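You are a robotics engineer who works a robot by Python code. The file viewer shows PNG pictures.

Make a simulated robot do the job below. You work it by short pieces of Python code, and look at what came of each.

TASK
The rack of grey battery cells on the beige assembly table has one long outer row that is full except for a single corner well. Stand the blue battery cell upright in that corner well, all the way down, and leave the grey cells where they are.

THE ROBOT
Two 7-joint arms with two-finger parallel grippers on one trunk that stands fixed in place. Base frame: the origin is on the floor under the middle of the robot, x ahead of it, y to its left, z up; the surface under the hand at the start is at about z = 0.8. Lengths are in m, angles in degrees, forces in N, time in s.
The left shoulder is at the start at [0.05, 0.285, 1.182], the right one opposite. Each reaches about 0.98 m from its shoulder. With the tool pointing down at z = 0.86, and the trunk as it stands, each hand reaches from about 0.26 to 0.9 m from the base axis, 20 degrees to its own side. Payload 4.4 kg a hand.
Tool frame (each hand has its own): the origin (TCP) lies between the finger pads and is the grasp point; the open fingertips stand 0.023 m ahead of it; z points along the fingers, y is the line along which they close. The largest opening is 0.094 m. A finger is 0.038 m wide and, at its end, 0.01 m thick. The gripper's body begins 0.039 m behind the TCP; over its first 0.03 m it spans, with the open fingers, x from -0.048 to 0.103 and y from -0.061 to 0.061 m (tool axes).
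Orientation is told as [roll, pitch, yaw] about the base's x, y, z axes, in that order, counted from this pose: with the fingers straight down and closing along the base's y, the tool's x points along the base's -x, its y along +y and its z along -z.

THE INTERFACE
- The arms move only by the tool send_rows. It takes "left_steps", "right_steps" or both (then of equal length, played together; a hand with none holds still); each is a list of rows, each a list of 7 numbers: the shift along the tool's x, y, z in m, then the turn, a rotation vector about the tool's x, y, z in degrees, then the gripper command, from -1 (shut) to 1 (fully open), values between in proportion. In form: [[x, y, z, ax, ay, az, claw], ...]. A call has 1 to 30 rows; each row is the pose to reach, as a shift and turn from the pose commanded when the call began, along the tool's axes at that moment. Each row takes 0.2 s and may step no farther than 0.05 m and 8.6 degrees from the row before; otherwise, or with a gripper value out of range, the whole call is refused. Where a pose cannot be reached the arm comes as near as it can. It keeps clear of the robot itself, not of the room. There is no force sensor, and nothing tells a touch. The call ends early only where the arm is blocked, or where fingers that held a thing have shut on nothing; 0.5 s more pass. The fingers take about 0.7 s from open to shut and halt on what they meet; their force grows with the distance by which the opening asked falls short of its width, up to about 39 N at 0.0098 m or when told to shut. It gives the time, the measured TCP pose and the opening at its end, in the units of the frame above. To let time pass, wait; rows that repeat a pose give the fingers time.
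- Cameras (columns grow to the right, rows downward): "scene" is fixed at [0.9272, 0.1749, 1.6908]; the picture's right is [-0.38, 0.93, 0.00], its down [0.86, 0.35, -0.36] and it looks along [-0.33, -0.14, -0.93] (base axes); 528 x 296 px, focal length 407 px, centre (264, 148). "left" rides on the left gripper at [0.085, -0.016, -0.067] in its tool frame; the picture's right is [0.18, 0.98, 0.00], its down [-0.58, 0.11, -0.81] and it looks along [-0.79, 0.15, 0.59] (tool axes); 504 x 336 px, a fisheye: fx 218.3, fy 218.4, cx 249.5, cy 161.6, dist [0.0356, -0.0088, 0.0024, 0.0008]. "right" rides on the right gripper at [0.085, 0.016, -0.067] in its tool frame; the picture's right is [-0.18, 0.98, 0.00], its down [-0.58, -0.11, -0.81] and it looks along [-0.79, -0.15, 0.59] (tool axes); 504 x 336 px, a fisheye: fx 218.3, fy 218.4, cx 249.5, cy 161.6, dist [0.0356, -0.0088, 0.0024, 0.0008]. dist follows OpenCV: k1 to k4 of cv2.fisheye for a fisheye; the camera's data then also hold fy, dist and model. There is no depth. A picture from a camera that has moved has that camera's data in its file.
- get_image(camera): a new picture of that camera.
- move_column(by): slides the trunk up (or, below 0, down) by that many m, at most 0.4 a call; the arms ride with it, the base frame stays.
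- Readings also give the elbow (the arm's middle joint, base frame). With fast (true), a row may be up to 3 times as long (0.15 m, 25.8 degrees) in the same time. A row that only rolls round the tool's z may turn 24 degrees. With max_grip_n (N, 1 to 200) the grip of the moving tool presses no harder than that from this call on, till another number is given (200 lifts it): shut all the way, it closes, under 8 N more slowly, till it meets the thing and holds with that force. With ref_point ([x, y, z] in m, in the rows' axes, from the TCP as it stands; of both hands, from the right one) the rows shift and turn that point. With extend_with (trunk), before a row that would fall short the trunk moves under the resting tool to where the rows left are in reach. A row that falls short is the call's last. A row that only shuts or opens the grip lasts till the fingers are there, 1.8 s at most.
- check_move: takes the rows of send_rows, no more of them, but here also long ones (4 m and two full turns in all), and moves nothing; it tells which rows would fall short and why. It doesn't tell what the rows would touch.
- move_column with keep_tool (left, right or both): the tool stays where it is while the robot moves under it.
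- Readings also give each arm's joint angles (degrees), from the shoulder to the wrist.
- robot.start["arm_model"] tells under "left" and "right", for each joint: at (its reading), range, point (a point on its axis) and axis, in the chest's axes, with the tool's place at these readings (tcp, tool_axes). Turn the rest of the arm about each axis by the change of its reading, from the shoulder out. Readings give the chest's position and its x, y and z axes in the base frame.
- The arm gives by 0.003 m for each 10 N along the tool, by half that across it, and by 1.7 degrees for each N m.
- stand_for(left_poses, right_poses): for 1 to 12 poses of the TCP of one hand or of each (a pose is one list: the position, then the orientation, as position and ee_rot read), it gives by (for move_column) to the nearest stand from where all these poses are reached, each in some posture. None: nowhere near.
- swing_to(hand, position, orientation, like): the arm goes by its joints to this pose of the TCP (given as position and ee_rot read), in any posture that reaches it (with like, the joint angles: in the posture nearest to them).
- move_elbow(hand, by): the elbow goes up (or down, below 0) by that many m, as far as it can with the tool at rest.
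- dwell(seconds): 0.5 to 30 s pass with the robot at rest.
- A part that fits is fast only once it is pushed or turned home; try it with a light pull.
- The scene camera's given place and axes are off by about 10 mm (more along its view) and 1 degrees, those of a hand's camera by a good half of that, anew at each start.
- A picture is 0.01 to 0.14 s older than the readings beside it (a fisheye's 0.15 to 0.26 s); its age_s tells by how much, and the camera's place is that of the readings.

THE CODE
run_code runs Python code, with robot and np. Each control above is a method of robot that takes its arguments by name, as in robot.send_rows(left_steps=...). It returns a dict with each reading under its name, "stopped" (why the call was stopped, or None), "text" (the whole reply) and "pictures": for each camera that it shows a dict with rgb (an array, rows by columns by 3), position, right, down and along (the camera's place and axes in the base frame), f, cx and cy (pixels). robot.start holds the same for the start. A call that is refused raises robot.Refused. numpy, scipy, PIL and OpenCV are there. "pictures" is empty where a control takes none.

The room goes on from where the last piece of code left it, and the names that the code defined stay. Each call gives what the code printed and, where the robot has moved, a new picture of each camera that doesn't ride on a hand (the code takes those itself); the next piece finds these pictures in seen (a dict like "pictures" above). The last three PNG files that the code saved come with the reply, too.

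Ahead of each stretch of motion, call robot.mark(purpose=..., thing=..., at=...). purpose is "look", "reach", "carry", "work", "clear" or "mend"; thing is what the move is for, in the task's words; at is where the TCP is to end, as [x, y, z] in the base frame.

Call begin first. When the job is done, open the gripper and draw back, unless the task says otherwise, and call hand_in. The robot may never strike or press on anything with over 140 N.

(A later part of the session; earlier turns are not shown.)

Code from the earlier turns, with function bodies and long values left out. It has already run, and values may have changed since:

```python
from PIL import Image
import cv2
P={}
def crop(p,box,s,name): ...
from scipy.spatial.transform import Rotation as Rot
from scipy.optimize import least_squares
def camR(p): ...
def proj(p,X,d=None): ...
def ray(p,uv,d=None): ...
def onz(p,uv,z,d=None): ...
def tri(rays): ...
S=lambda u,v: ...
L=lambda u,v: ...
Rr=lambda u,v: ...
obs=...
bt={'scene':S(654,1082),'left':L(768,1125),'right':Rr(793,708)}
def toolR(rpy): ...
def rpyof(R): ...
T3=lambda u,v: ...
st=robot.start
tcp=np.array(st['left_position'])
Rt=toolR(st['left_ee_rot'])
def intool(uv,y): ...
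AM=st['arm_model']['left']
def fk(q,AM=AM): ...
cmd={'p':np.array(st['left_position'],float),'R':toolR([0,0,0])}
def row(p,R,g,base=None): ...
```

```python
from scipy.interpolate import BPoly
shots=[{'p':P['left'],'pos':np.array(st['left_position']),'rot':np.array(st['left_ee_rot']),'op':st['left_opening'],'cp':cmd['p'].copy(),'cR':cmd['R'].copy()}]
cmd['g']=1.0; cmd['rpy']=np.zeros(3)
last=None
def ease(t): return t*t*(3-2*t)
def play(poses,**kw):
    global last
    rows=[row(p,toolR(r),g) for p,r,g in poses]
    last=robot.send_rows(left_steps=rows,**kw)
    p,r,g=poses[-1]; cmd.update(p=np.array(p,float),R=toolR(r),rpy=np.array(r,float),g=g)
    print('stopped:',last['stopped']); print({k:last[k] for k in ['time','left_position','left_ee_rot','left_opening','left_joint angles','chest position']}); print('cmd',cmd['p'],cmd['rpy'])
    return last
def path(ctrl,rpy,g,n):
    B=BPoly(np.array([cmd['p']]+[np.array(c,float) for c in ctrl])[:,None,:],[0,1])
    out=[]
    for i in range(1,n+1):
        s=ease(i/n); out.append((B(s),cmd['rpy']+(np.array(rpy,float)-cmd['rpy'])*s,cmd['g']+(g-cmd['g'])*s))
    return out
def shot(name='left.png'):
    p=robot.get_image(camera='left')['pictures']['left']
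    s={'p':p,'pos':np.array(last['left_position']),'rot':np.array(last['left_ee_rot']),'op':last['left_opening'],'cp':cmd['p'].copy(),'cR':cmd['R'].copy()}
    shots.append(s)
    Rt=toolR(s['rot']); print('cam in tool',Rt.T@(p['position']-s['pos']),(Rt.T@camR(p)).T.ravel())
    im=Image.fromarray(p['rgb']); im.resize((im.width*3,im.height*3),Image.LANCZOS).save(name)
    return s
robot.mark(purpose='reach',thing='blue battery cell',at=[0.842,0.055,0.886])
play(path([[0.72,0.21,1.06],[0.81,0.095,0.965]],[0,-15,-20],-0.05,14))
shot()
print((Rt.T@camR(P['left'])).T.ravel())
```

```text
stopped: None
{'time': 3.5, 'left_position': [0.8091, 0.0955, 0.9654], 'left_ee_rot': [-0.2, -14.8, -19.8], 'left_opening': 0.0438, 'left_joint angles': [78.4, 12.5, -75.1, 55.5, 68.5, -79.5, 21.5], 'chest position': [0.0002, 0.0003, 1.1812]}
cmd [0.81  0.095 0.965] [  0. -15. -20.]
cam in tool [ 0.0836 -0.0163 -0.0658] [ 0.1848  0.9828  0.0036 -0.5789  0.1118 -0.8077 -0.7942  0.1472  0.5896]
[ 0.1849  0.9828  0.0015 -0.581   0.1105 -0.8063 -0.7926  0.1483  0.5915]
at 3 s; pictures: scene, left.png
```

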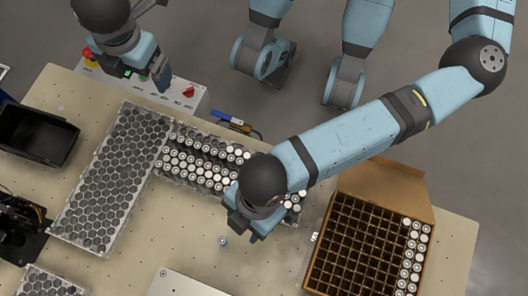

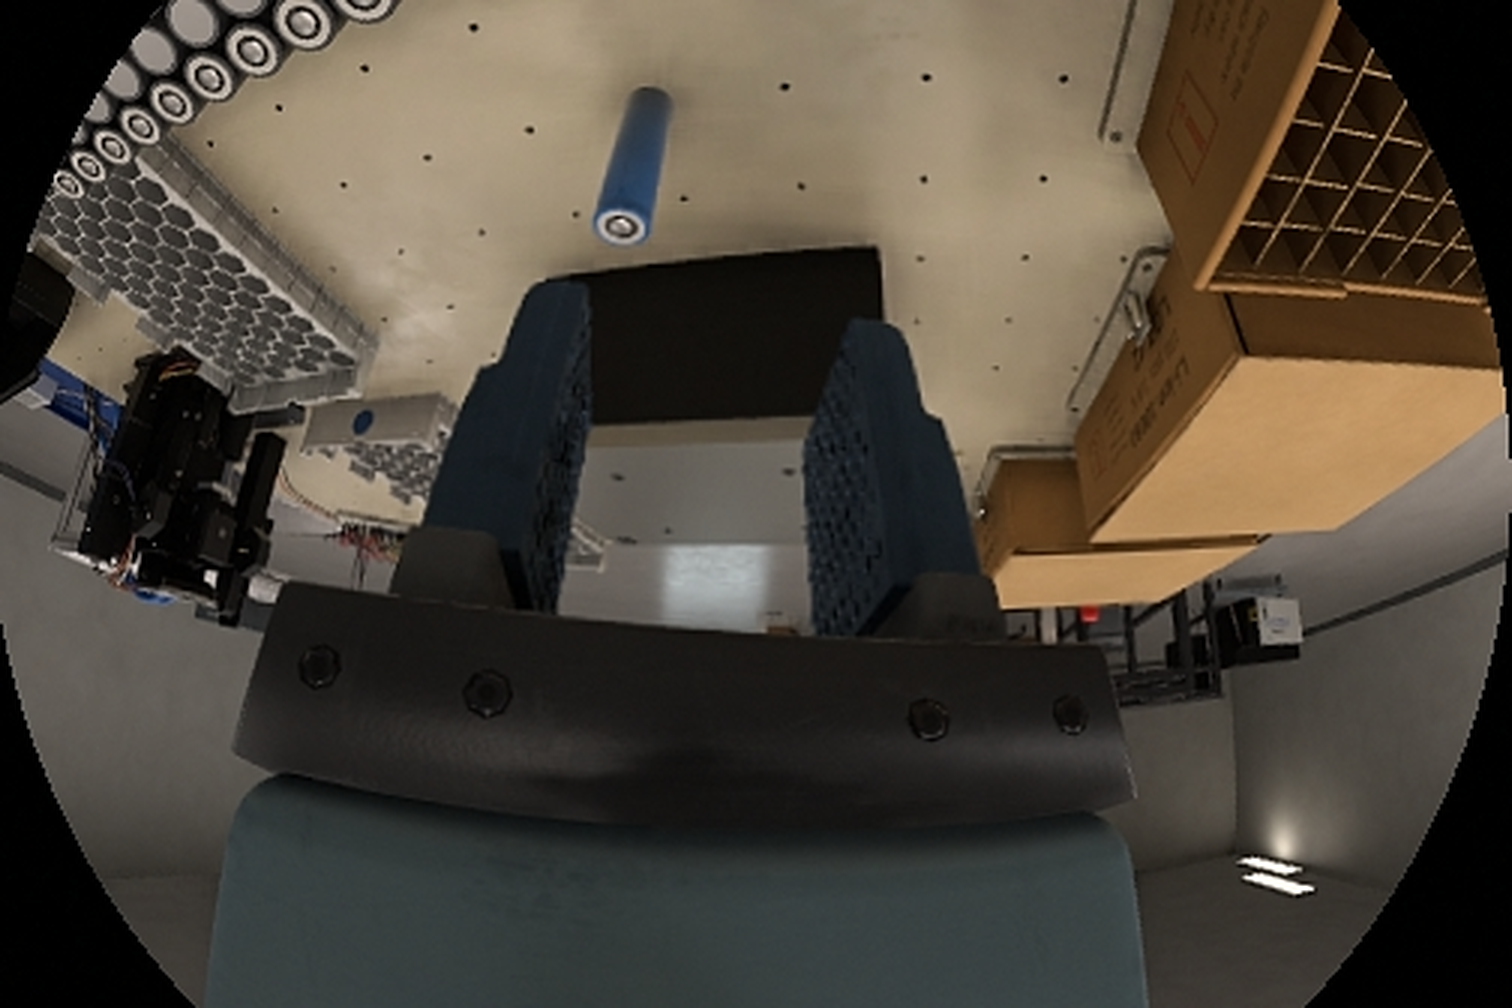

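```python
from scipy import ndimage as ndi
def gray(p): return p['rgb'].astype(float).mean(2)
def dots(p):
    g=gray(p); bg=ndi.median_filter(g,9); d=ndi.gaussian_filter((bg-g)/np.maximum(bg,1),0.7)
    sd=ndi.maximum_filter(bg,11)-ndi.minimum_filter(bg,11)
    rgb=ndi.median_filter(p['rgb'].astype(float),(9,9,1))
    ok=(d==ndi.maximum_filter(d,7))&(d>0.07)&(sd<22)&(bg>95)&(rgb[...,0]-rgb[...,2]>14)&(rgb[...,0]-rgb[...,2]<60)
    out=[]
    for v,u in zip(*np.nonzero(ok)):
        if 3<u<g.shape[1]-4 and 3<v<g.shape[0]-4:
            w=np.clip(d[v-2:v+3,u-2:u+3]-0.25*d[v,u],0,None); yy,xx=np.mgrid[-2:3,-2:3]
            out.append((u+(w*xx).sum()/w.sum(),v+(w*yy).sum()/w.sum()))
    return np.array(out)
for nm,p in [('scene',P['scene']),('s1',shots[1]['p'])]:
    D=dots(p); X=np.array([onz(p,d,0.809) for d in D]); o=np.lexsort((X[:,1],np.round(X[:,0]/0.025)))
    print(nm); print(np.c_[D[o],X[o,:2]])
crop(shots[1]['p'],(140,15,330,220),6,'a.png')
```

```text
scene
[[ 54.3758  84.0554   0.6534  -0.4967]
 [ 71.584   90.8236   0.6536  -0.4472]
 [ 89.3668  97.3702   0.6528  -0.3973]
 [107.3421 104.1577   0.6524  -0.3474]
 [320.5757 185.4538   0.6494   0.1985]
 [451.5697 235.3613   0.6478   0.4956]
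 [ 58.1523  95.4074   0.6769  -0.4708]
 [ 43.1698 100.7719   0.7033  -0.4965]
 [ 78.5708 114.5594   0.7028  -0.3972]
 [ 96.7404 121.6499   0.7026  -0.3472]
 [313.2534 205.5242   0.6987   0.1988]
 [446.4776 257.4643   0.6973   0.496 ]
 [305.4696 226.5131   0.7485   0.1988]
 [441.1551 280.4188   0.7469   0.4964]
 [254.5005 230.7144   0.7986   0.1002]
 [276.0971 239.4908   0.7983   0.1502]
 [297.4126 248.5102   0.7987   0.199 ]
 [139.7492 198.9798   0.8303  -0.1621]
 [162.0181 218.132    0.8496  -0.0968]
 [182.4165 226.5501   0.8493  -0.0475]
 [203.0871 235.0862   0.8489   0.0017]
 [245.5483 252.6179   0.8482   0.1005]
 [267.4043 261.7724   0.848    0.1503]
 [289.4413 270.8351   0.8476   0.1996]
 [130.9597 215.5951   0.8703  -0.1621]
 [ 13.9529 181.3586   0.9016  -0.4438]
 [ 32.6857 189.4469   0.9015  -0.3941]
 [ 51.6045 197.5133   0.9013  -0.3448]
 [151.4249 239.522    0.8992  -0.0966]
 [172.3259 248.4207   0.8989  -0.0468]
 [193.3797 257.3646   0.8987   0.0026]
 [214.5741 266.4386   0.8985   0.0516]
 [236.4593 275.461    0.8977   0.1012]
 [258.4627 284.8875   0.8976   0.1505]
 [140.4794 261.6306   0.9485  -0.0963]
 [173.197  290.0058   0.9729  -0.0074]
 [ 66.8243 257.2496   0.9992  -0.2442]
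 [ 87.4652 266.2927   0.9987  -0.1944]
 [108.1988 275.3996   0.9982  -0.1451]
 [129.2766 284.763    0.9979  -0.0956]
 [ 46.3261 266.5401   1.0316  -0.2737]]
s1
[[ 92.5038  35.4894   0.7985  -0.1015]
 [121.114   22.3665   0.7976  -0.053 ]
 [157.423    8.7662   0.7969  -0.0045]
 [376.1367   4.944    0.8143   0.2064]
 [372.0075  22.0015   0.8349   0.2065]
 [374.0501  13.9969   0.825    0.2065]
 [114.0793  61.2619   0.8468  -0.101 ]
 [142.029   52.148    0.8459  -0.0525]
 [176.1386  42.9091   0.8449  -0.0038]
 [261.1389  28.498    0.8432   0.0924]
 [308.3307  25.3808   0.8423   0.1404]
 [354.0891  25.8546   0.8415   0.1881]
 [369.0467  34.0159   0.8507   0.2067]
 [ 32.9697 116.0644   0.9026  -0.4465]
 [133.2447  83.4689   0.8952  -0.1005]
 [160.129   77.0539   0.8938  -0.0516]
 [191.5358  71.0239   0.8928  -0.0033]
 [227.4954  65.7127   0.892    0.0449]
 [266.687   61.6693   0.891    0.0929]
 [307.4832  59.3003   0.8899   0.1408]
 [347.2955  59.1404   0.8891   0.1885]
 [341.2401  85.4274   0.9368   0.1891]
 [149.7439 101.6841   0.9423  -0.0993]
 [306.3567  85.8101   0.9376   0.1414]
 [335.7693 106.3459   0.9851   0.1894]
 [142.7522 120.04     0.9912  -0.1472]
 [331.447  122.3166   1.0313   0.19  ]]
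at 3 s; pictures: a.png
```

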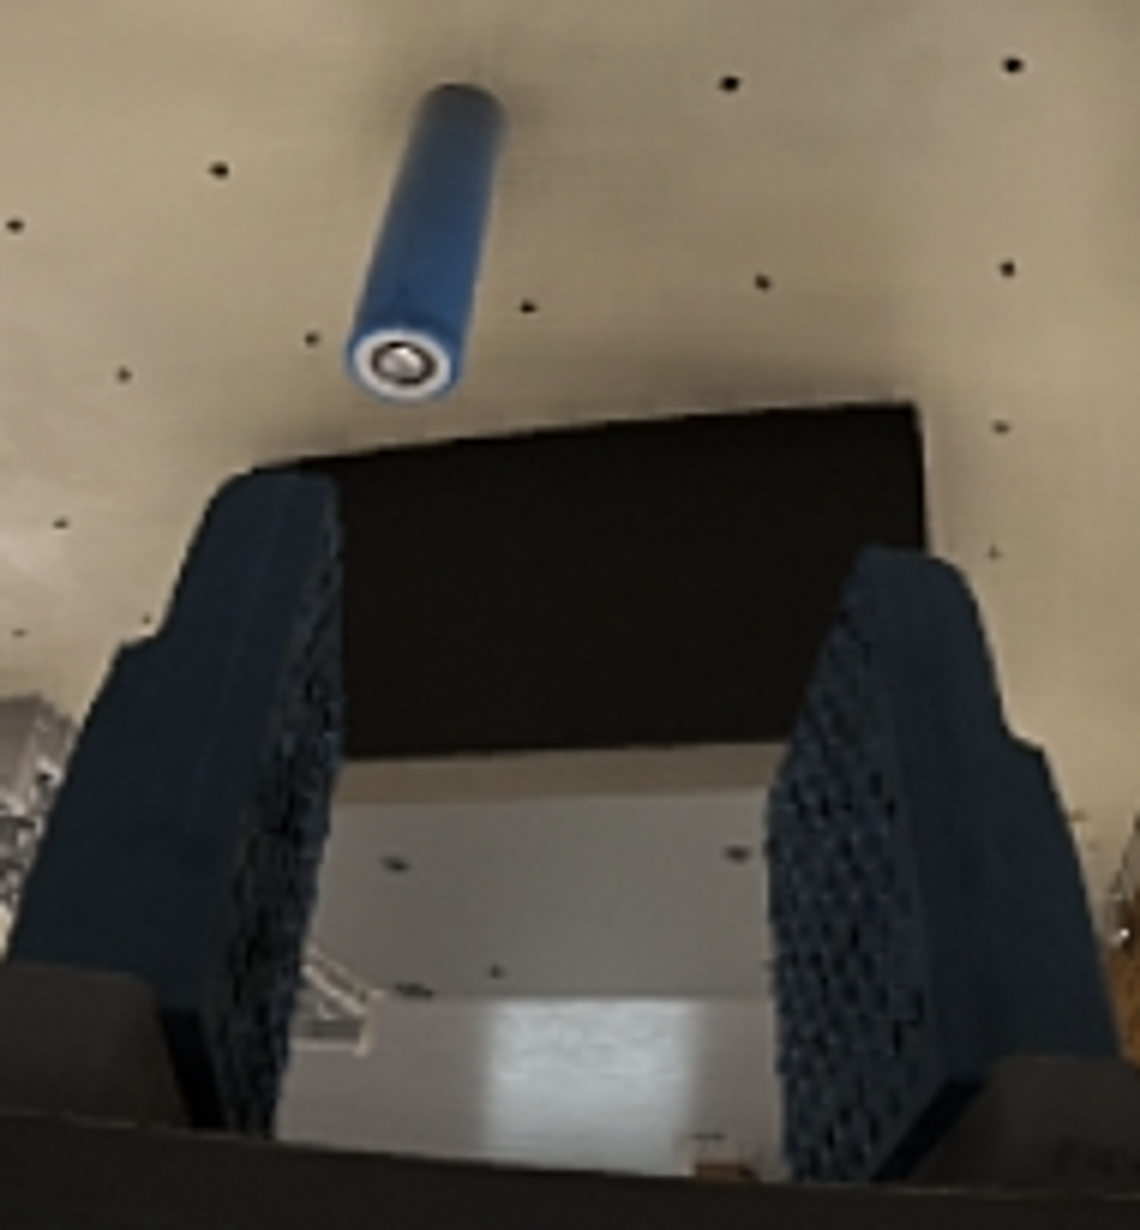

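```python
HE_t=np.array([0.085,-0.016,-0.067])
_M=np.array([[0.1848,0.9828,0.0],[-0.580,0.109,-0.807],[-0.7934,0.149,0.5905]]).T
u_,_,vt_=np.linalg.svd(_M); HE_R=u_@vt_
rv=lambda v:Rot.from_rotvec(v).as_matrix()
lg=lambda R:Rot.from_matrix(R).as_rotvec()
def mkcam(p,c,R):
    q=dict(p); q.update(position=c,right=R[:,0],down=R[:,1],along=R[:,2]); return q
V={'grid':np.array([0.849,0.051,0.805,0.005,0.05]),'rack':np.array([0.749,0.157,0.877,0.01,0.0195,0.0169]),'blue':np.array([0.848,0.053,0.873]),
   'scene':np.zeros(6),'right':np.zeros(6),'he':np.zeros(6),'fing':np.array([0.019,0.023,-0.033]),'s0':np.zeros(6),'s1':np.zeros(6)}
def toolpose(V,i):
    s=shots[i]; d=V['s%d'%i]; return s['cp']+d[:3],rv(d[3:])@s['cR']
def cam(V,k):
    if k in('scene','right'):
        p=P[k];R=camR(p);d=V[k]; return mkcam(p,p['position']+R@d[:3],R@rv(d[3:]))
    i=int(k[1:]); t,R=toolpose(V,i)
    return mkcam(shots[i]['p'],t+R@(HE_t+V['he'][:3]),R@HE_R@rv(V['he'][3:]))
def gridpt(V,ij):
    g=V['grid']; ij=np.atleast_2d(ij); return g[:3]+np.c_[ij*g[4],np.zeros(len(ij))]@rv([0,0,g[3]]).T
def cellpt(V,rj):
    g=V['rack']; rj=np.atleast_2d(rj); return g[:3]+np.c_[(rj[:,0]-6)*g[5],(rj[:,1]-15+0.5*(rj[:,0]%2))*g[4],np.zeros(len(rj))]@rv([0,0,g[3]]).T
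OC={'scene':obs['scene'],'right':obs['right'],'s0':obs['left']}
OD={}
OB={'scene':bt['scene'],'s0':bt['left'],'right':bt['right'],'s1':(140+403/6-.5,15+363/6-.5)}
A8=lambda u,v:(60+u/8-.5,70+v/8-.5); B8=lambda u,v:(290+u/8-.5,100+v/8-.5); C6=lambda u,v:(140+u/6-.5,15+v/6-.5)
# (xsign, z index, y, uv)
OF=[(1,1,-0.047,A8(708,172)),(-1,1,-0.047,A8(784,555)),(1,2,-0.047,A8(410,850)),(1,1,0.047,B8(295,112)),(-1,1,0.047,B8(110,435)),(1,2,0.047,B8(503,780)),
    (1,1,-0.022,C6(335,478)),(-1,1,-0.022,C6(343,745)),(1,1,0.022,C6(860,548)),(-1,1,0.022,C6(768,795))]
def resid(V,parts=False):
    r={}
    for k in set(OC)|set(OD)|set(OB):
        c=cam(V,k)
        if OC.get(k): r['c'+k]=(proj(c,cellpt(V,list(OC[k])))-np.array(list(OC[k].values()))).ravel()/0.3
        if OD.get(k): r['d'+k]=(proj(c,gridpt(V,list(OD[k])))-np.array(list(OD[k].values()))).ravel()/0.25
        if k in OB: r['b'+k]=(proj(c,V['blue'])[0]-OB[k])/0.4
    fc=mkcam(P['left'],HE_t+V['he'][:3],HE_R@rv(V['he'][3:])); f=V['fing']
    r['fing']=(proj(fc,[[a*f[0],y,f[b]] for a,b,y,_ in OF])-np.array([o[3] for o in OF])).ravel()/0.8
    r['pf']=(f-[0.0185,0.0228,-0.033])/[0.001,0.0005,0.01]
    r['pg']=np.array([(V['grid'][4]-0.05)/0.0001])
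    r['pscene']=V['scene']/[.008,.008,.015,.015,.015,.015]; r['pright']=V['right']/[.005,.005,.008,.01,.01,.01]; r['phe']=V['he']/[.005,.005,.005,.01,.01,.01]
    for i,s in enumerate(shots):
        if 's%d'%i not in V: continue
        t,R=toolpose(V,i)
        r['ps%d'%i]=np.r_[(t-s['cp'])/0.001,lg(R@s['cR'].T)/0.005,(t-s['pos'])/0.0007,lg(R@toolR(s['rot']).T)/0.002,(t+R@HE_t-s['p']['position'])/0.0012,lg(R@HE_R@camR(s['p']).T)/0.003]
    if parts: return r
    return np.concatenate([r[k] for k in sorted(r)])
def solve(verbose=True):
    global V
    ks=list(V); n=np.cumsum([0]+[len(V[k]) for k in ks])
    un=lambda x:{k:x[n[i]:n[i+1]] for i,k in enumerate(ks)}
    s=least_squares(lambda x:resid(un(x)),np.concatenate([V[k] for k in ks]),loss='soft_l1',f_scale=2,x_scale=0.001)
    V=un(s.x); sd=un(np.sqrt(np.diag(np.linalg.pinv(s.jac.T@s.jac))))
    if verbose:
        for k in ks: print(k,V[k],'+-',sd[k])
        print({k:(len(v),round(float(np.sqrt((v**2).mean())),2)) for k,v in sorted(resid(V,True).items())})
def matchdots(k,tol):
    c=cam(V,k); g=V['grid']; o={}
    for d in dots(c):
        cc,v=ray(c,d)
        if v[2]>-0.3: continue
        X=onz(c,d,g[2]); ij=np.round(((X-g[:3])@rv([0,0,g[3]]))[:2]/g[4]).astype(int)
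        if np.linalg.norm(gridpt(V,ij)[0]-X)<tol: o[tuple(ij)]=d
    OD[k]=o
def samp(g,uv): return ndi.map_coordinates(g,[uv[:,1],uv[:,0]],order=1,mode='nearest')
CELLS=[(1,j) for j in range(6,16)]+[(r,j) for r in(2,4,5) for j in range(16)]+[(3,15)]+[(6,j) for j in range(15)]
def symcentre(c,X,rads=np.linspace(0.0055,0.0095,9)):
    g=ndi.gaussian_filter(gray(c),0.5); an=np.linspace(0,2*np.pi,36,endpoint=False)
    off=np.array([[r*np.cos(a),r*np.sin(a),0] for r in rads for a in an])
    def f(d):
        I=samp(g,proj(c,X+off+[d[0]*1e-3,d[1]*1e-3,0])).reshape(len(rads),36); return (I[:,:18]-I[:,18:]).ravel()
    s=least_squares(f,[0.01,0.01],diff_step=None,loss='soft_l1',f_scale=15)
    return X+[s.x[0]*1e-3,s.x[1]*1e-3,0],np.sqrt((s.fun**2).mean())
def matchcells(k,cells=CELLS,maxr=30):
    c=cam(V,k); o={}
    for rj in cells:
        X=cellpt(V,rj)[0]; uv=proj(c,X+0.0095*np.array([[1,0,0],[-1,0,0],[0,1,0],[0,-1,0],[.7,.7,0],[-.7,.7,0],[.7,-.7,0],[-.7,-.7,0]]))
        H,W=c['rgb'].shape[:2]
        if uv.min()<0 or uv[:,0].max()>W-1 or uv[:,1].max()>H-1: continue
        if k!='scene' and np.hypot(uv[:,0]-249.5,uv[:,1]-161.6).max()>249: continue
        Y,e=symcentre(c,X)
        if np.linalg.norm(Y-X)<0.002 and e<maxr: o[rj]=proj(c,Y)[0]
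    OC[k]=o
matchdots('scene',0.008); matchdots('s1',0.011)
solve(False)
for k in ['scene','right','s0','s1']: matchdots(k,0.004)
solve(False)
for k in ['scene','right','s0','s1']: matchdots(k,0.003); matchcells(k)
solve()
```

```text
grid [0.8521 0.0502 0.7987 0.001  0.0499] +- [0.0008 0.0006 0.0009 0.0022 0.0001]
rack [0.7529 0.1577 0.8674 0.0094 0.0198 0.0171] +- [0.0007 0.0005 0.0008 0.0022 0.     0.    ]
blue [0.8512 0.0506 0.8637] +- [0.001  0.0007 0.0011]
scene [-0.     -0.005   0.0037 -0.0115 -0.0002  0.0064] +- [0.0012 0.0015 0.0013 0.0016 0.0013 0.002 ]
right [-0.0029 -0.0028  0.0058  0.0056 -0.0046  0.0055] +- [0.0009 0.0009 0.001  0.0012 0.0019 0.0014]
he [-0.0004  0.0087  0.0024 -0.0006 -0.0089  0.0097] +- [0.0004 0.0003 0.0006 0.0017 0.0021 0.0015]
fing [ 0.0176  0.0228 -0.0276] +- [0.0003 0.0005 0.0006]
s0 [ 0.0001  0.0002  0.0007 -0.0009  0.0007 -0.0003] +- [0.0005 0.0005 0.0005 0.0013 0.0013 0.0012]
s1 [-0.0001  0.0002 -0.0003 -0.0028  0.004   0.0023] +- [0.0005 0.0005 0.0005 0.0012 0.0013 0.0012]
{'bright': (2, 1.52), 'bs0': (2, 0.52), 'bs1': (2, 0.12), 'bscene': (2, 0.71), 'cright': (112, 0.23), 'cs0': (104, 0.27), 'cs1': (8, 0.17), 'cscene': (148, 0.16), 'dright': (40, 0.47), 'ds0': (20, 0.35), 'ds1': (46, 0.46), 'dscene': (72, 0.44), 'fing': (20, 1.06), 'pf': (3, 0.58), 'pg': (1, 0.89), 'phe': (6, 0.92), 'pright': (6, 0.58), 'ps0': (18, 0.57), 'ps1': (18, 0.54), 'pscene': (6, 0.45)}
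at 3 s; pictures: none, as the robot has not moved
```

```python
def hexpts(V,rj,z,n=8,flat=None):
    c=cellpt(V,rj)[0].copy(); c[2]=z; R=(flat or V['rack'][4])/np.sqrt(3)
    vs=[c+R*np.array([np.cos(a),np.sin(a),0]) for a in V['rack'][3]+np.radians(np.arange(0,361,60))]
    return np.array([vs[i]+(vs[i+1]-vs[i])*t for i in range(6) for t in np.arange(n)/n])
for k,ws in [('right',[(1,j) for j in range(0,5)]),('s0',[(0,j) for j in range(6,14)]),('scene',[(0,j) for j in range(0,6)])]:
    c=cam(V,k); g=gray(c); zs=np.arange(0.808,0.84,0.001)
    print(k,[(round(z,3),int(np.mean([samp(g,proj(c,hexpts(V,w,z))).mean() for w in ws]))) for z in zs.tolist()])
print(tri([ray(cam(V,'scene'),S(1240,957)),ray(cam(V,'s0'),L(1150,800))]))
def ortho(c,x0,x1,y0,y1,z,res=0.0001):
    xs=np.arange(x0,x1,res); ys=np.arange(y0,y1,res); X,Y=np.meshgrid(xs,ys,indexing='ij')
    uv=proj(c,np.c_[X.ravel(),Y.ravel(),np.full(X.size,z)]).astype(np.float32)
    return cv2.remap(c['rgb'],uv[:,0].reshape(X.shape),uv[:,1].reshape(X.shape),cv2.INTER_CUBIC)
Image.fromarray(ortho(cam(V,'right'),0.63,0.70,-0.16,-0.04,0.82)).save('a.png')
Image.fromarray(np.clip(ortho(cam(V,'scene'),0.71,0.79,0.10,0.2,0.82)*1.5,0,255).astype(np.uint8)).save('b.png')
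```

```text
right [(0.808, 74), (0.809, 75), (0.81, 76), (0.811, 78), (0.812, 80), (0.813, 83), (0.814, 87), (0.815, 91), (0.816, 95), (0.817, 98), (0.818, 101), (0.819, 103), (0.82, 104), (0.821, 102), (0.822, 100), (0.823, 97), (0.824, 94), (0.825, 91), (0.826, 89), (0.827, 87), (0.828, 85), (0.829, 83), (0.83, 82), (0.831, 81), (0.832, 80), (0.833, 79), (0.834, 78), (0.835, 77), (0.836, 77), (0.837, 76), (0.838, 75), (0.839, 74)]
s0 [(0.808, 57), (0.809, 58), (0.81, 58), (0.811, 59), (0.812, 59), (0.813, 59), (0.814, 59), (0.815, 61), (0.816, 65), (0.817, 70), (0.818, 74), (0.819, 74), (0.82, 70), (0.821, 63), (0.822, 56), (0.823, 52), (0.824, 49), (0.825, 46), (0.826, 45), (0.827, 43), (0.828, 42), (0.829, 41), (0.83, 40), (0.831, 40), (0.832, 39), (0.833, 37), (0.834, 37), (0.835, 37), (0.836, 37), (0.837, 37), (0.838, 37), (0.839, 36)]
scene [(0.808, 86), (0.809, 86), (0.81, 86), (0.811, 87), (0.812, 87), (0.813, 89), (0.814, 91), (0.815, 93), (0.816, 96), (0.817, 99), (0.818, 101), (0.819, 103), (0.82, 104), (0.821, 104), (0.822, 103), (0.823, 102), (0.824, 101), (0.825, 100), (0.826, 99), (0.827, 98), (0.828, 97), (0.829, 96), (0.83, 96), (0.831, 95), (0.832, 94), (0.833, 94), (0.834, 94), (0.835, 94), (0.836, 94), (0.837, 94), (0.838, 93), (0.839, 93)]
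(array([0.7641, 0.1759, 0.8398]), [np.float64(0.00047257136562528593), np.float64(0.0004725713656253064)])
at 3 s; pictures: a.png, b.png
```

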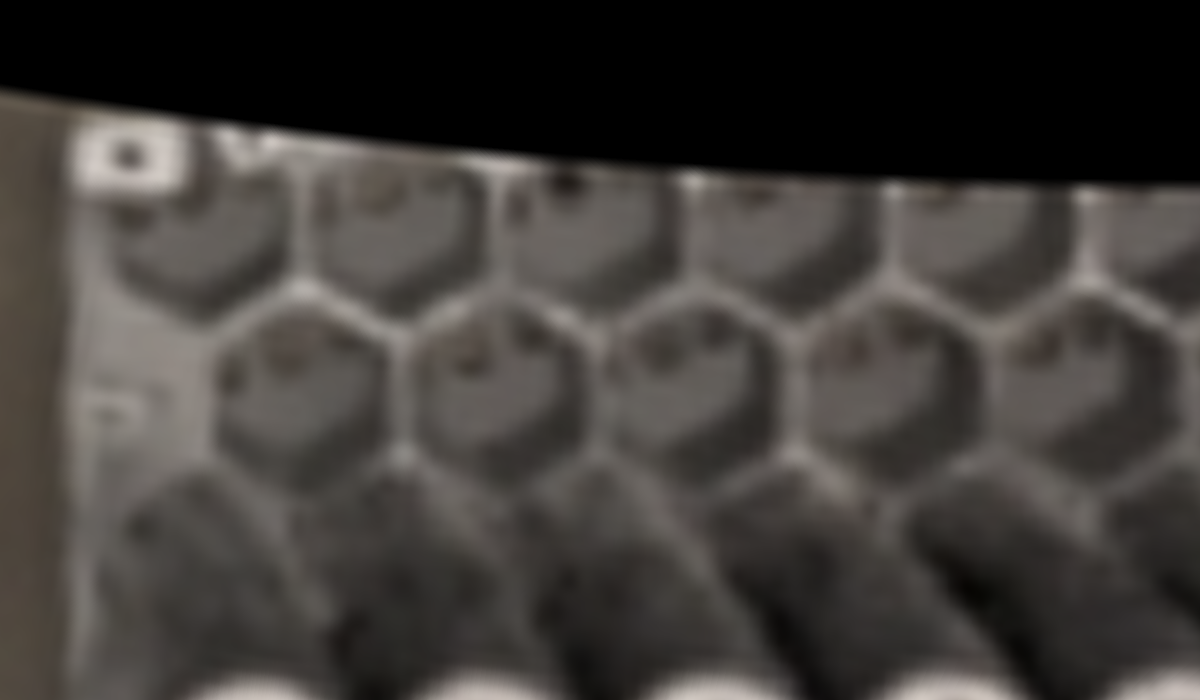

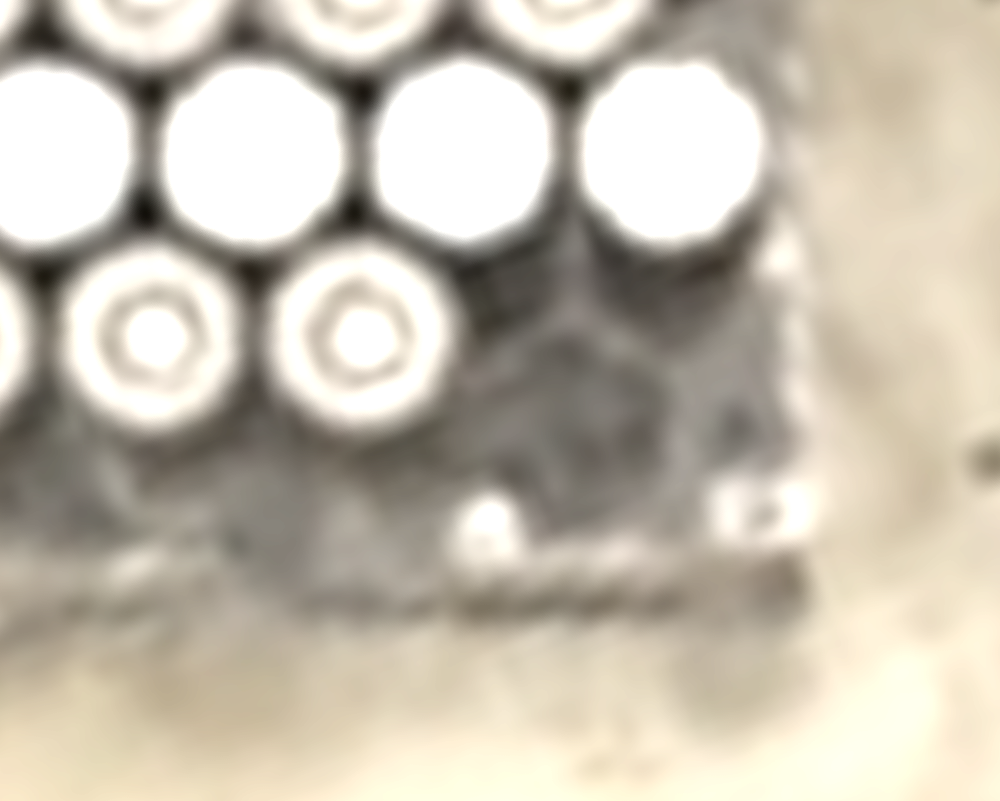

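```python
c0=cam(V,'s0')
im=Image.fromarray(np.clip(255*(c0['rgb']/255.)**0.6,0,255).astype(np.uint8)).crop((90,10,150,100)).resize((60*14,90*14),Image.BICUBIC); im.save('a.png')
def ony(c,uv,y):
    o,v=ray(c,uv); return o+v*(y-o[1])/v[1]
for uv in [(1150,175),(1232,715)]: print(onz(c0,L(*uv),0.7987))
yb=onz(c0,L(1232,715),0.7987)[1]
for uv in [(1105,240),(1180,790),(1145,500),(1185,740)]: print(ony(c0,L(*uv),yb))
print(tri([ray(cam(V,'scene'),T3(1009,568)),ray(c0,T3(417,163))]))
```

```text
[0.6369 0.1789 0.7987]
[0.7693 0.1792 0.7987]
[0.6425 0.1792 0.821 ]
[0.768  0.1792 0.8308]
[0.7003 0.1792 0.821 ]
[0.7593 0.1792 0.8236]
(array([0.6702, 0.2291, 0.8733]), [np.float64(7.231957352531884e-05), np.float64(7.231957352526616e-05)])
at 3 s; pictures: a.png
```

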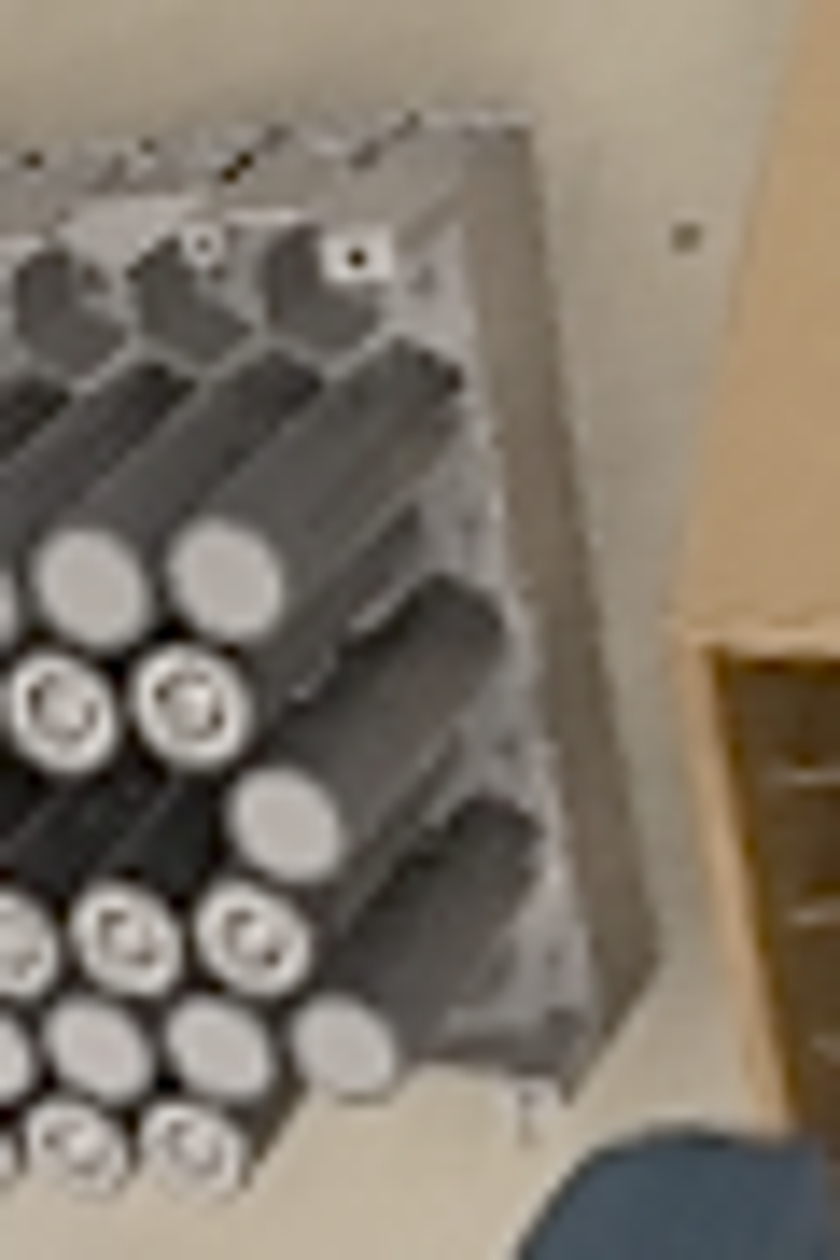

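```python
G=np.array([0.008,0,0.0228])
rpyG=[0,-15,-20]
tg=V['blue']-[0,0,0.0085]-toolR(rpyG)@G
print(tg)
ps=path([tg+[-0.004,0.004,0.055],tg+[0,0,0.03],tg],rpyG,-0.22,11)
print(robot.check_move(left_steps=[row(p,toolR(r),g) for p,r,g in ps])['text'])
robot.mark(purpose='reach',thing='blue battery cell',at=tg.tolist())
play(ps)
shot()
```

```text
[0.8529 0.05   0.8793]
every row is in reach
stopped: None
{'time': 6.0, 'left_position': [0.8531, 0.0501, 0.8803], 'left_ee_rot': [0.0, -15.2, -19.9], 'left_opening': 0.038, 'left_joint angles': [75.7, -3.4, -74.4, 26.4, 66.6, -69.4, 9.6], 'chest position': [0.0002, 0.0004, 1.1812]}
cmd [0.8529 0.05   0.8793] [  0. -15. -20.]
cam in tool [ 0.085  -0.0149 -0.0669] [ 0.1846  0.9828  0.0019 -0.583   0.1111 -0.8049 -0.7912  0.1475  0.5935]
at 6 s; pictures: scene, left.png
```

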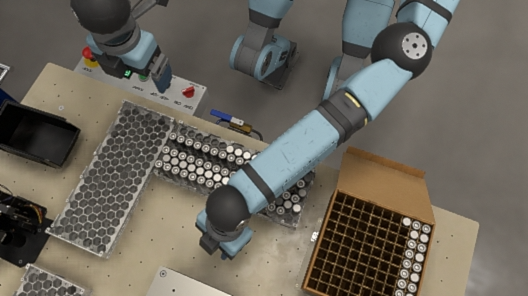

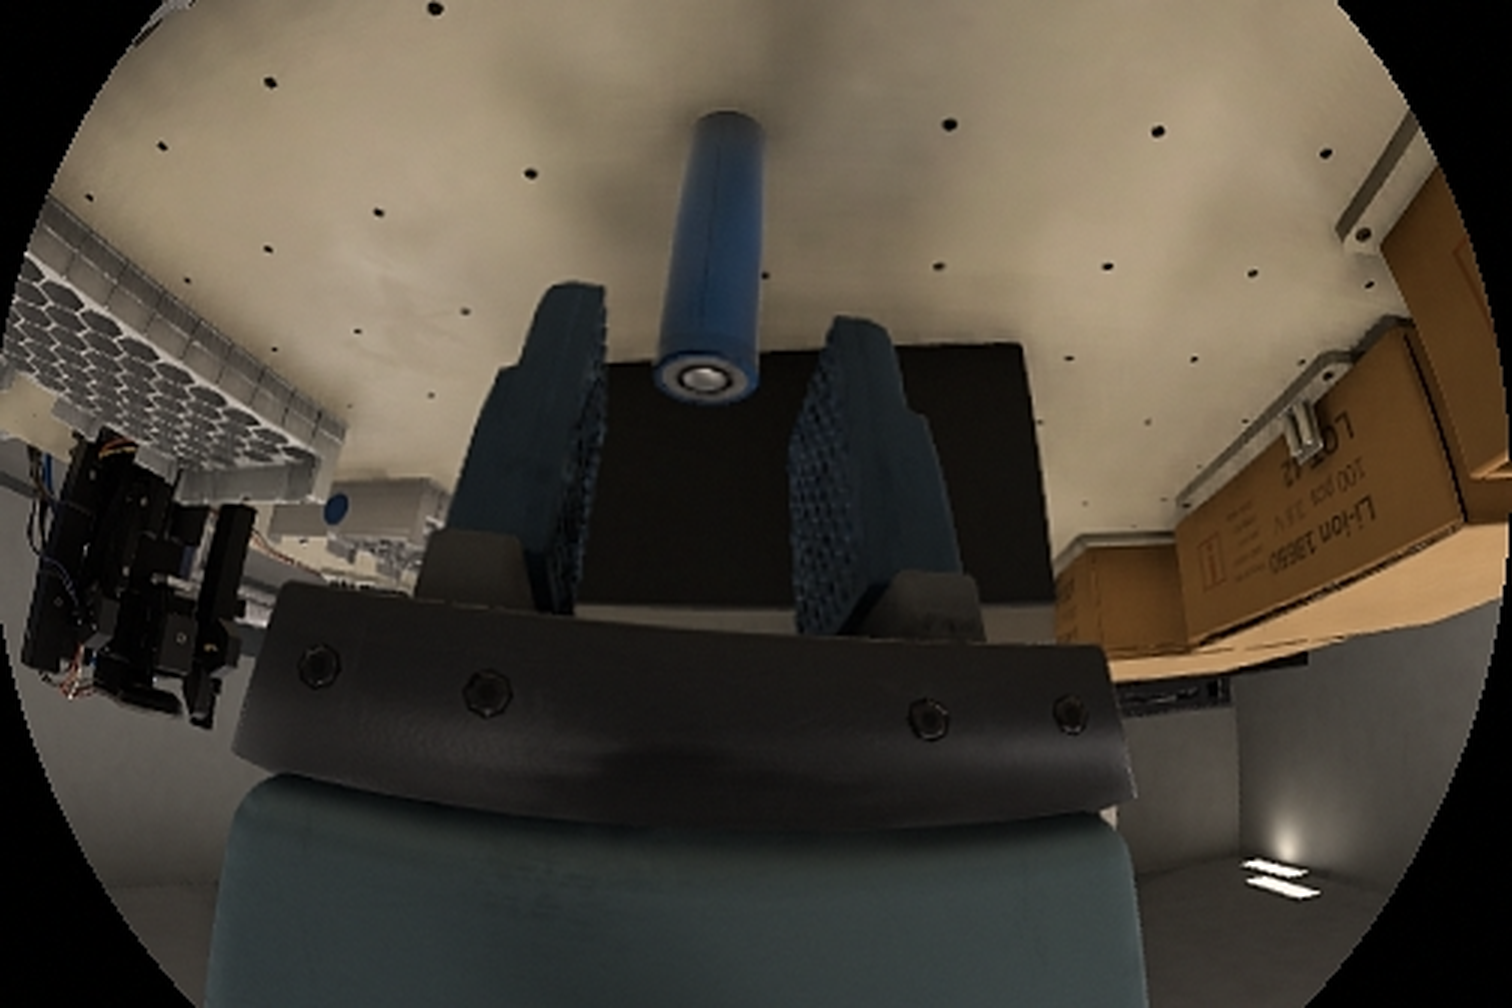

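```python
def dots(p):
    g=gray(p); w0=9 if p.get('model')!='fisheye' else 13
    bg=ndi.median_filter(g,w0); d=ndi.gaussian_filter((bg-g)/np.maximum(bg,1),0.8)
    sd=ndi.maximum_filter(bg,11)-ndi.minimum_filter(bg,11)
    rgb=ndi.median_filter(p['rgb'].astype(float),(w0,w0,1))
    ok=(d==ndi.maximum_filter(d,9))&(d>0.09)&(sd<22)&(bg>65)&(rgb[...,0]-rgb[...,2]>14)&(rgb[...,0]-rgb[...,2]<60)
    out=[]
    for v,u in zip(*np.nonzero(ok)):
        if 4<u<g.shape[1]-5 and 4<v<g.shape[0]-5:
            w=np.clip(d[v-4:v+5,u-4:u+5]-0.3*d[v,u],0,None); yy,xx=np.mgrid[-4:5,-4:5]
            out.append((u+(w*xx).sum()/w.sum(),v+(w*yy).sum()/w.sum()))
    return np.array(out)
V['s2']=np.zeros(6); matchdots('s2',0.005); solve(False); matchdots('s2',0.003); solve()
t,R=toolpose(V,2); print('blue top in tool',R.T@(V['blue']-t),'axis',R.T@[0,0,-1])
def overlay(c,box,s,pts,name,gam=0.7):
    im=Image.fromarray(np.clip(255*(c['rgb']/255.)**gam,0,255).astype(np.uint8)).crop(box); im=np.array(im.resize((im.width*s,im.height*s),Image.BICUBIC))
    for X,col in pts:
        for u,v in proj(c,X): cv2.circle(im,(int(round((u+.5-box[0])*s-.5)),int(round((v+.5-box[1])*s-.5))),1,col,-1)
    Image.fromarray(im).save(name)
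def circ(c,r,ax=(0,0,1),n=40):
    ax=np.array(ax,float); e1=np.cross(ax,[0,1,0]);e1/=np.linalg.norm(e1);e2=np.cross(ax,e1); a=np.linspace(0,2*np.pi,n,endpoint=False)
    return c+r*(np.outer(np.cos(a),e1)+np.outer(np.sin(a),e2))
f=V['fing']
edge=lambda y:np.array([t+R@[x,y,f[1]] for x in np.linspace(-f[0],f[0],12)])
overlay(cam(V,'s2'),(170,25,305,165),9,[(circ(V['blue'],0.0091),(255,0,0)),(circ(V['blue']-[0,0,0.065],0.0091),(255,0,0)),(edge(0.0187),(0,255,0)),(edge(-0.0187),(0,255,0))],'a.png')
```

```text
grid [0.8525 0.0497 0.7983 0.0011 0.05  ] +- [0.0006 0.0005 0.0008 0.0019 0.0001]
rack [0.7532 0.1573 0.8672 0.0094 0.0198 0.0171] +- [0.0006 0.0004 0.0007 0.0019 0.     0.    ]
blue [0.8515 0.0501 0.8634] +- [0.0008 0.0006 0.001 ]
scene [-0.0005 -0.005   0.003  -0.0115 -0.0002  0.0063] +- [0.0011 0.0015 0.0011 0.0015 0.0012 0.0018]
right [-0.0037 -0.0026  0.006   0.0058 -0.0045  0.0055] +- [0.0008 0.0008 0.0009 0.0012 0.0016 0.0012]
he [-0.0004  0.0088  0.0023  0.0003 -0.009   0.009 ] +- [0.0004 0.0003 0.0006 0.0013 0.0018 0.0012]
fing [ 0.0176  0.0227 -0.0277] +- [0.0003 0.0005 0.0006]
s0 [ 0.0002  0.0001  0.0008 -0.0004  0.0003 -0.0007] +- [0.0005 0.0005 0.0004 0.0012 0.0013 0.001 ]
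s1 [ 0.0001 -0.0002 -0.0004 -0.0025  0.0034  0.0021] +- [0.0004 0.0004 0.0004 0.0011 0.0012 0.001 ]
s2 [-0.0001  0.0008  0.0008 -0.0023 -0.0002  0.0018] +- [0.0004 0.0004 0.0004 0.0011 0.0014 0.0011]
{'bright': (2, 1.51), 'bs0': (2, 0.51), 'bs1': (2, 0.12), 'bscene': (2, 0.69), 'cright': (112, 0.23), 'cs0': (104, 0.27), 'cs1': (8, 0.16), 'cscene': (148, 0.16), 'dright': (40, 0.46), 'ds0': (20, 0.36), 'ds1': (46, 0.47), 'ds2': (36, 0.38), 'dscene': (72, 0.44), 'fing': (20, 1.07), 'pf': (3, 0.59), 'pg': (1, 0.31), 'phe': (6, 0.9), 'pright': (6, 0.61), 'ps0': (18, 0.58), 'ps1': (18, 0.63), 'ps2': (18, 0.57), 'pscene': (6, 0.45)}
blue top in tool [ 0.0053 -0.001   0.0159] axis [0.2598 0.002  0.9657]
at 6 s; pictures: a.png
```

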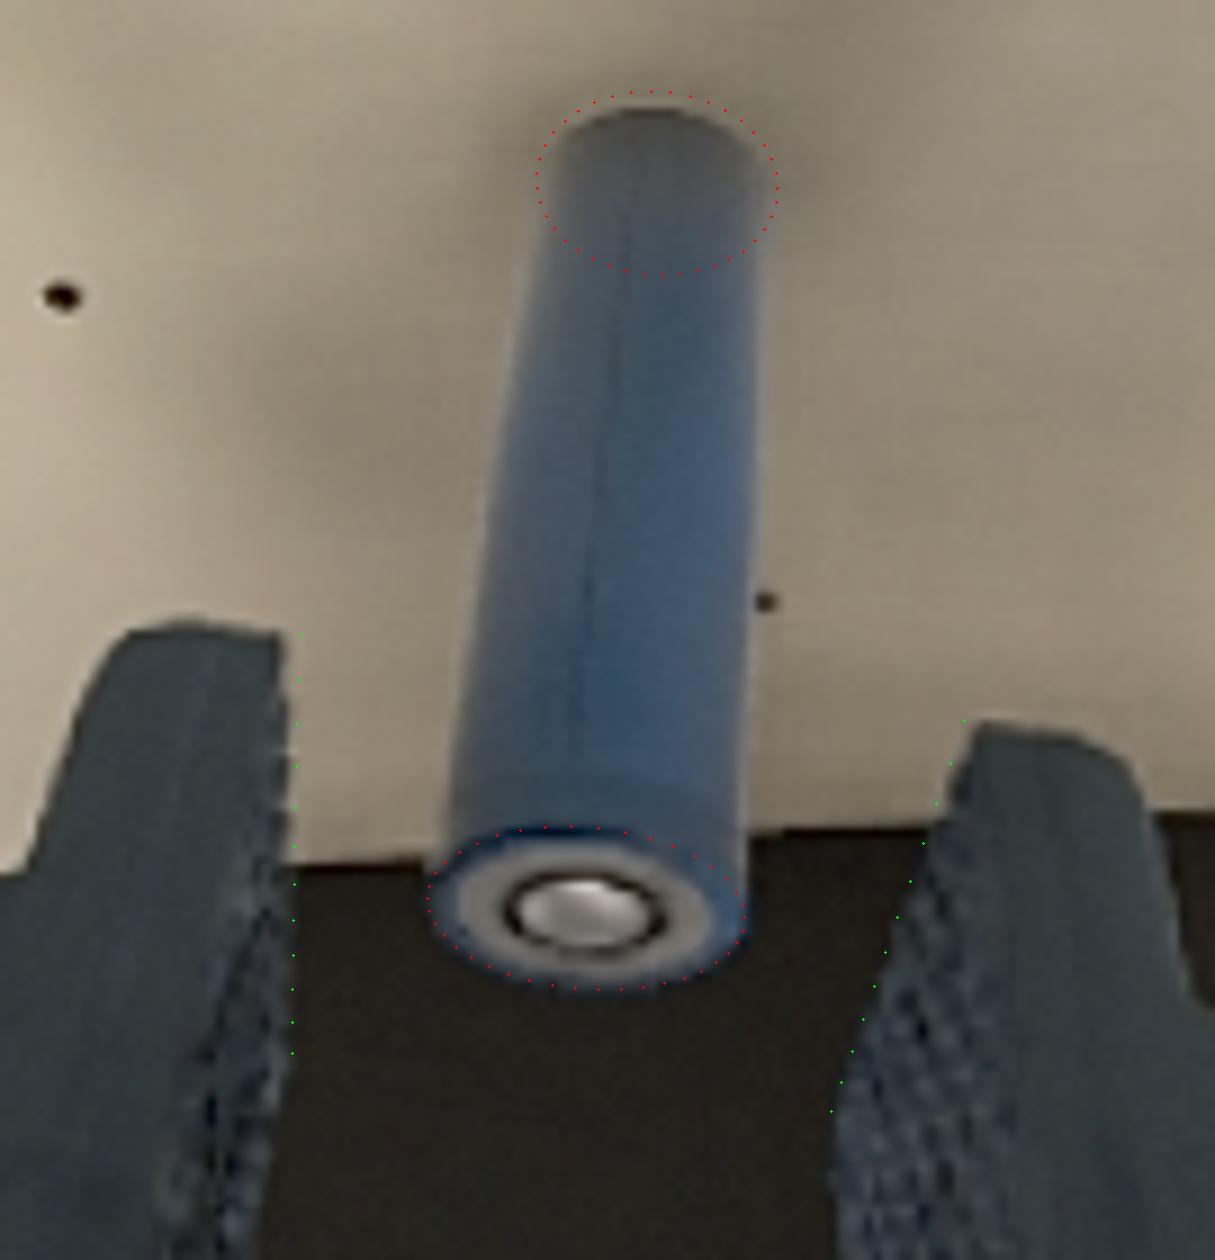

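```python
tg2=cmd['p']+cmd['R']@[0,-0.0008,0]+[0,0,-0.002]
robot.mark(purpose='reach',thing='blue battery cell',at=tg2.tolist())
play([(tg2,rpyG,-0.4),(tg2,rpyG,-0.5),(tg2,rpyG,-1)],max_grip_n=30)
shot()
V['s3']=np.zeros(6); matchdots('s3',0.005); solve(False); matchdots('s3',0.003); solve(False)
t,R=toolpose(V,3); print(V['s3'],'blue top in tool',R.T@(V['blue']-t),'axis',R.T@[0,0,-1])
overlay(cam(V,'s3'),(170,25,305,165),9,[(circ(V['blue'],0.0091),(255,0,0)),(circ(V['blue']-[0,0,0.065],0.0091),(255,0,0)),(edge(0.0091),(0,255,0)),(edge(-0.0091),(0,255,0))],'a.png')
```

```text
stopped: None
{'time': 7.3, 'left_position': [0.8523, 0.0478, 0.8765], 'left_ee_rot': [0.0, -15.2, -19.8], 'left_opening': 0.0168, 'left_joint angles': [75.6, -3.7, -74.3, 26.1, 66.6, -69.3, 9.5], 'chest position': [0.0002, 0.0003, 1.1812]}
cmd [0.8526 0.0492 0.8773] [  0. -15. -20.]
cam in tool [ 0.0839 -0.0148 -0.0682] [ 0.1837  0.983   0.0014 -0.5836  0.1102 -0.8045 -0.791   0.147   0.5939]
[-0.0001 -0.0003 -0.0003 -0.0011 -0.0013  0.0024] blue top in tool [0.0048 0.0005 0.0129] axis [0.2604 0.0006 0.9655]
at 7 s; pictures: scene, left.png, a.png
```

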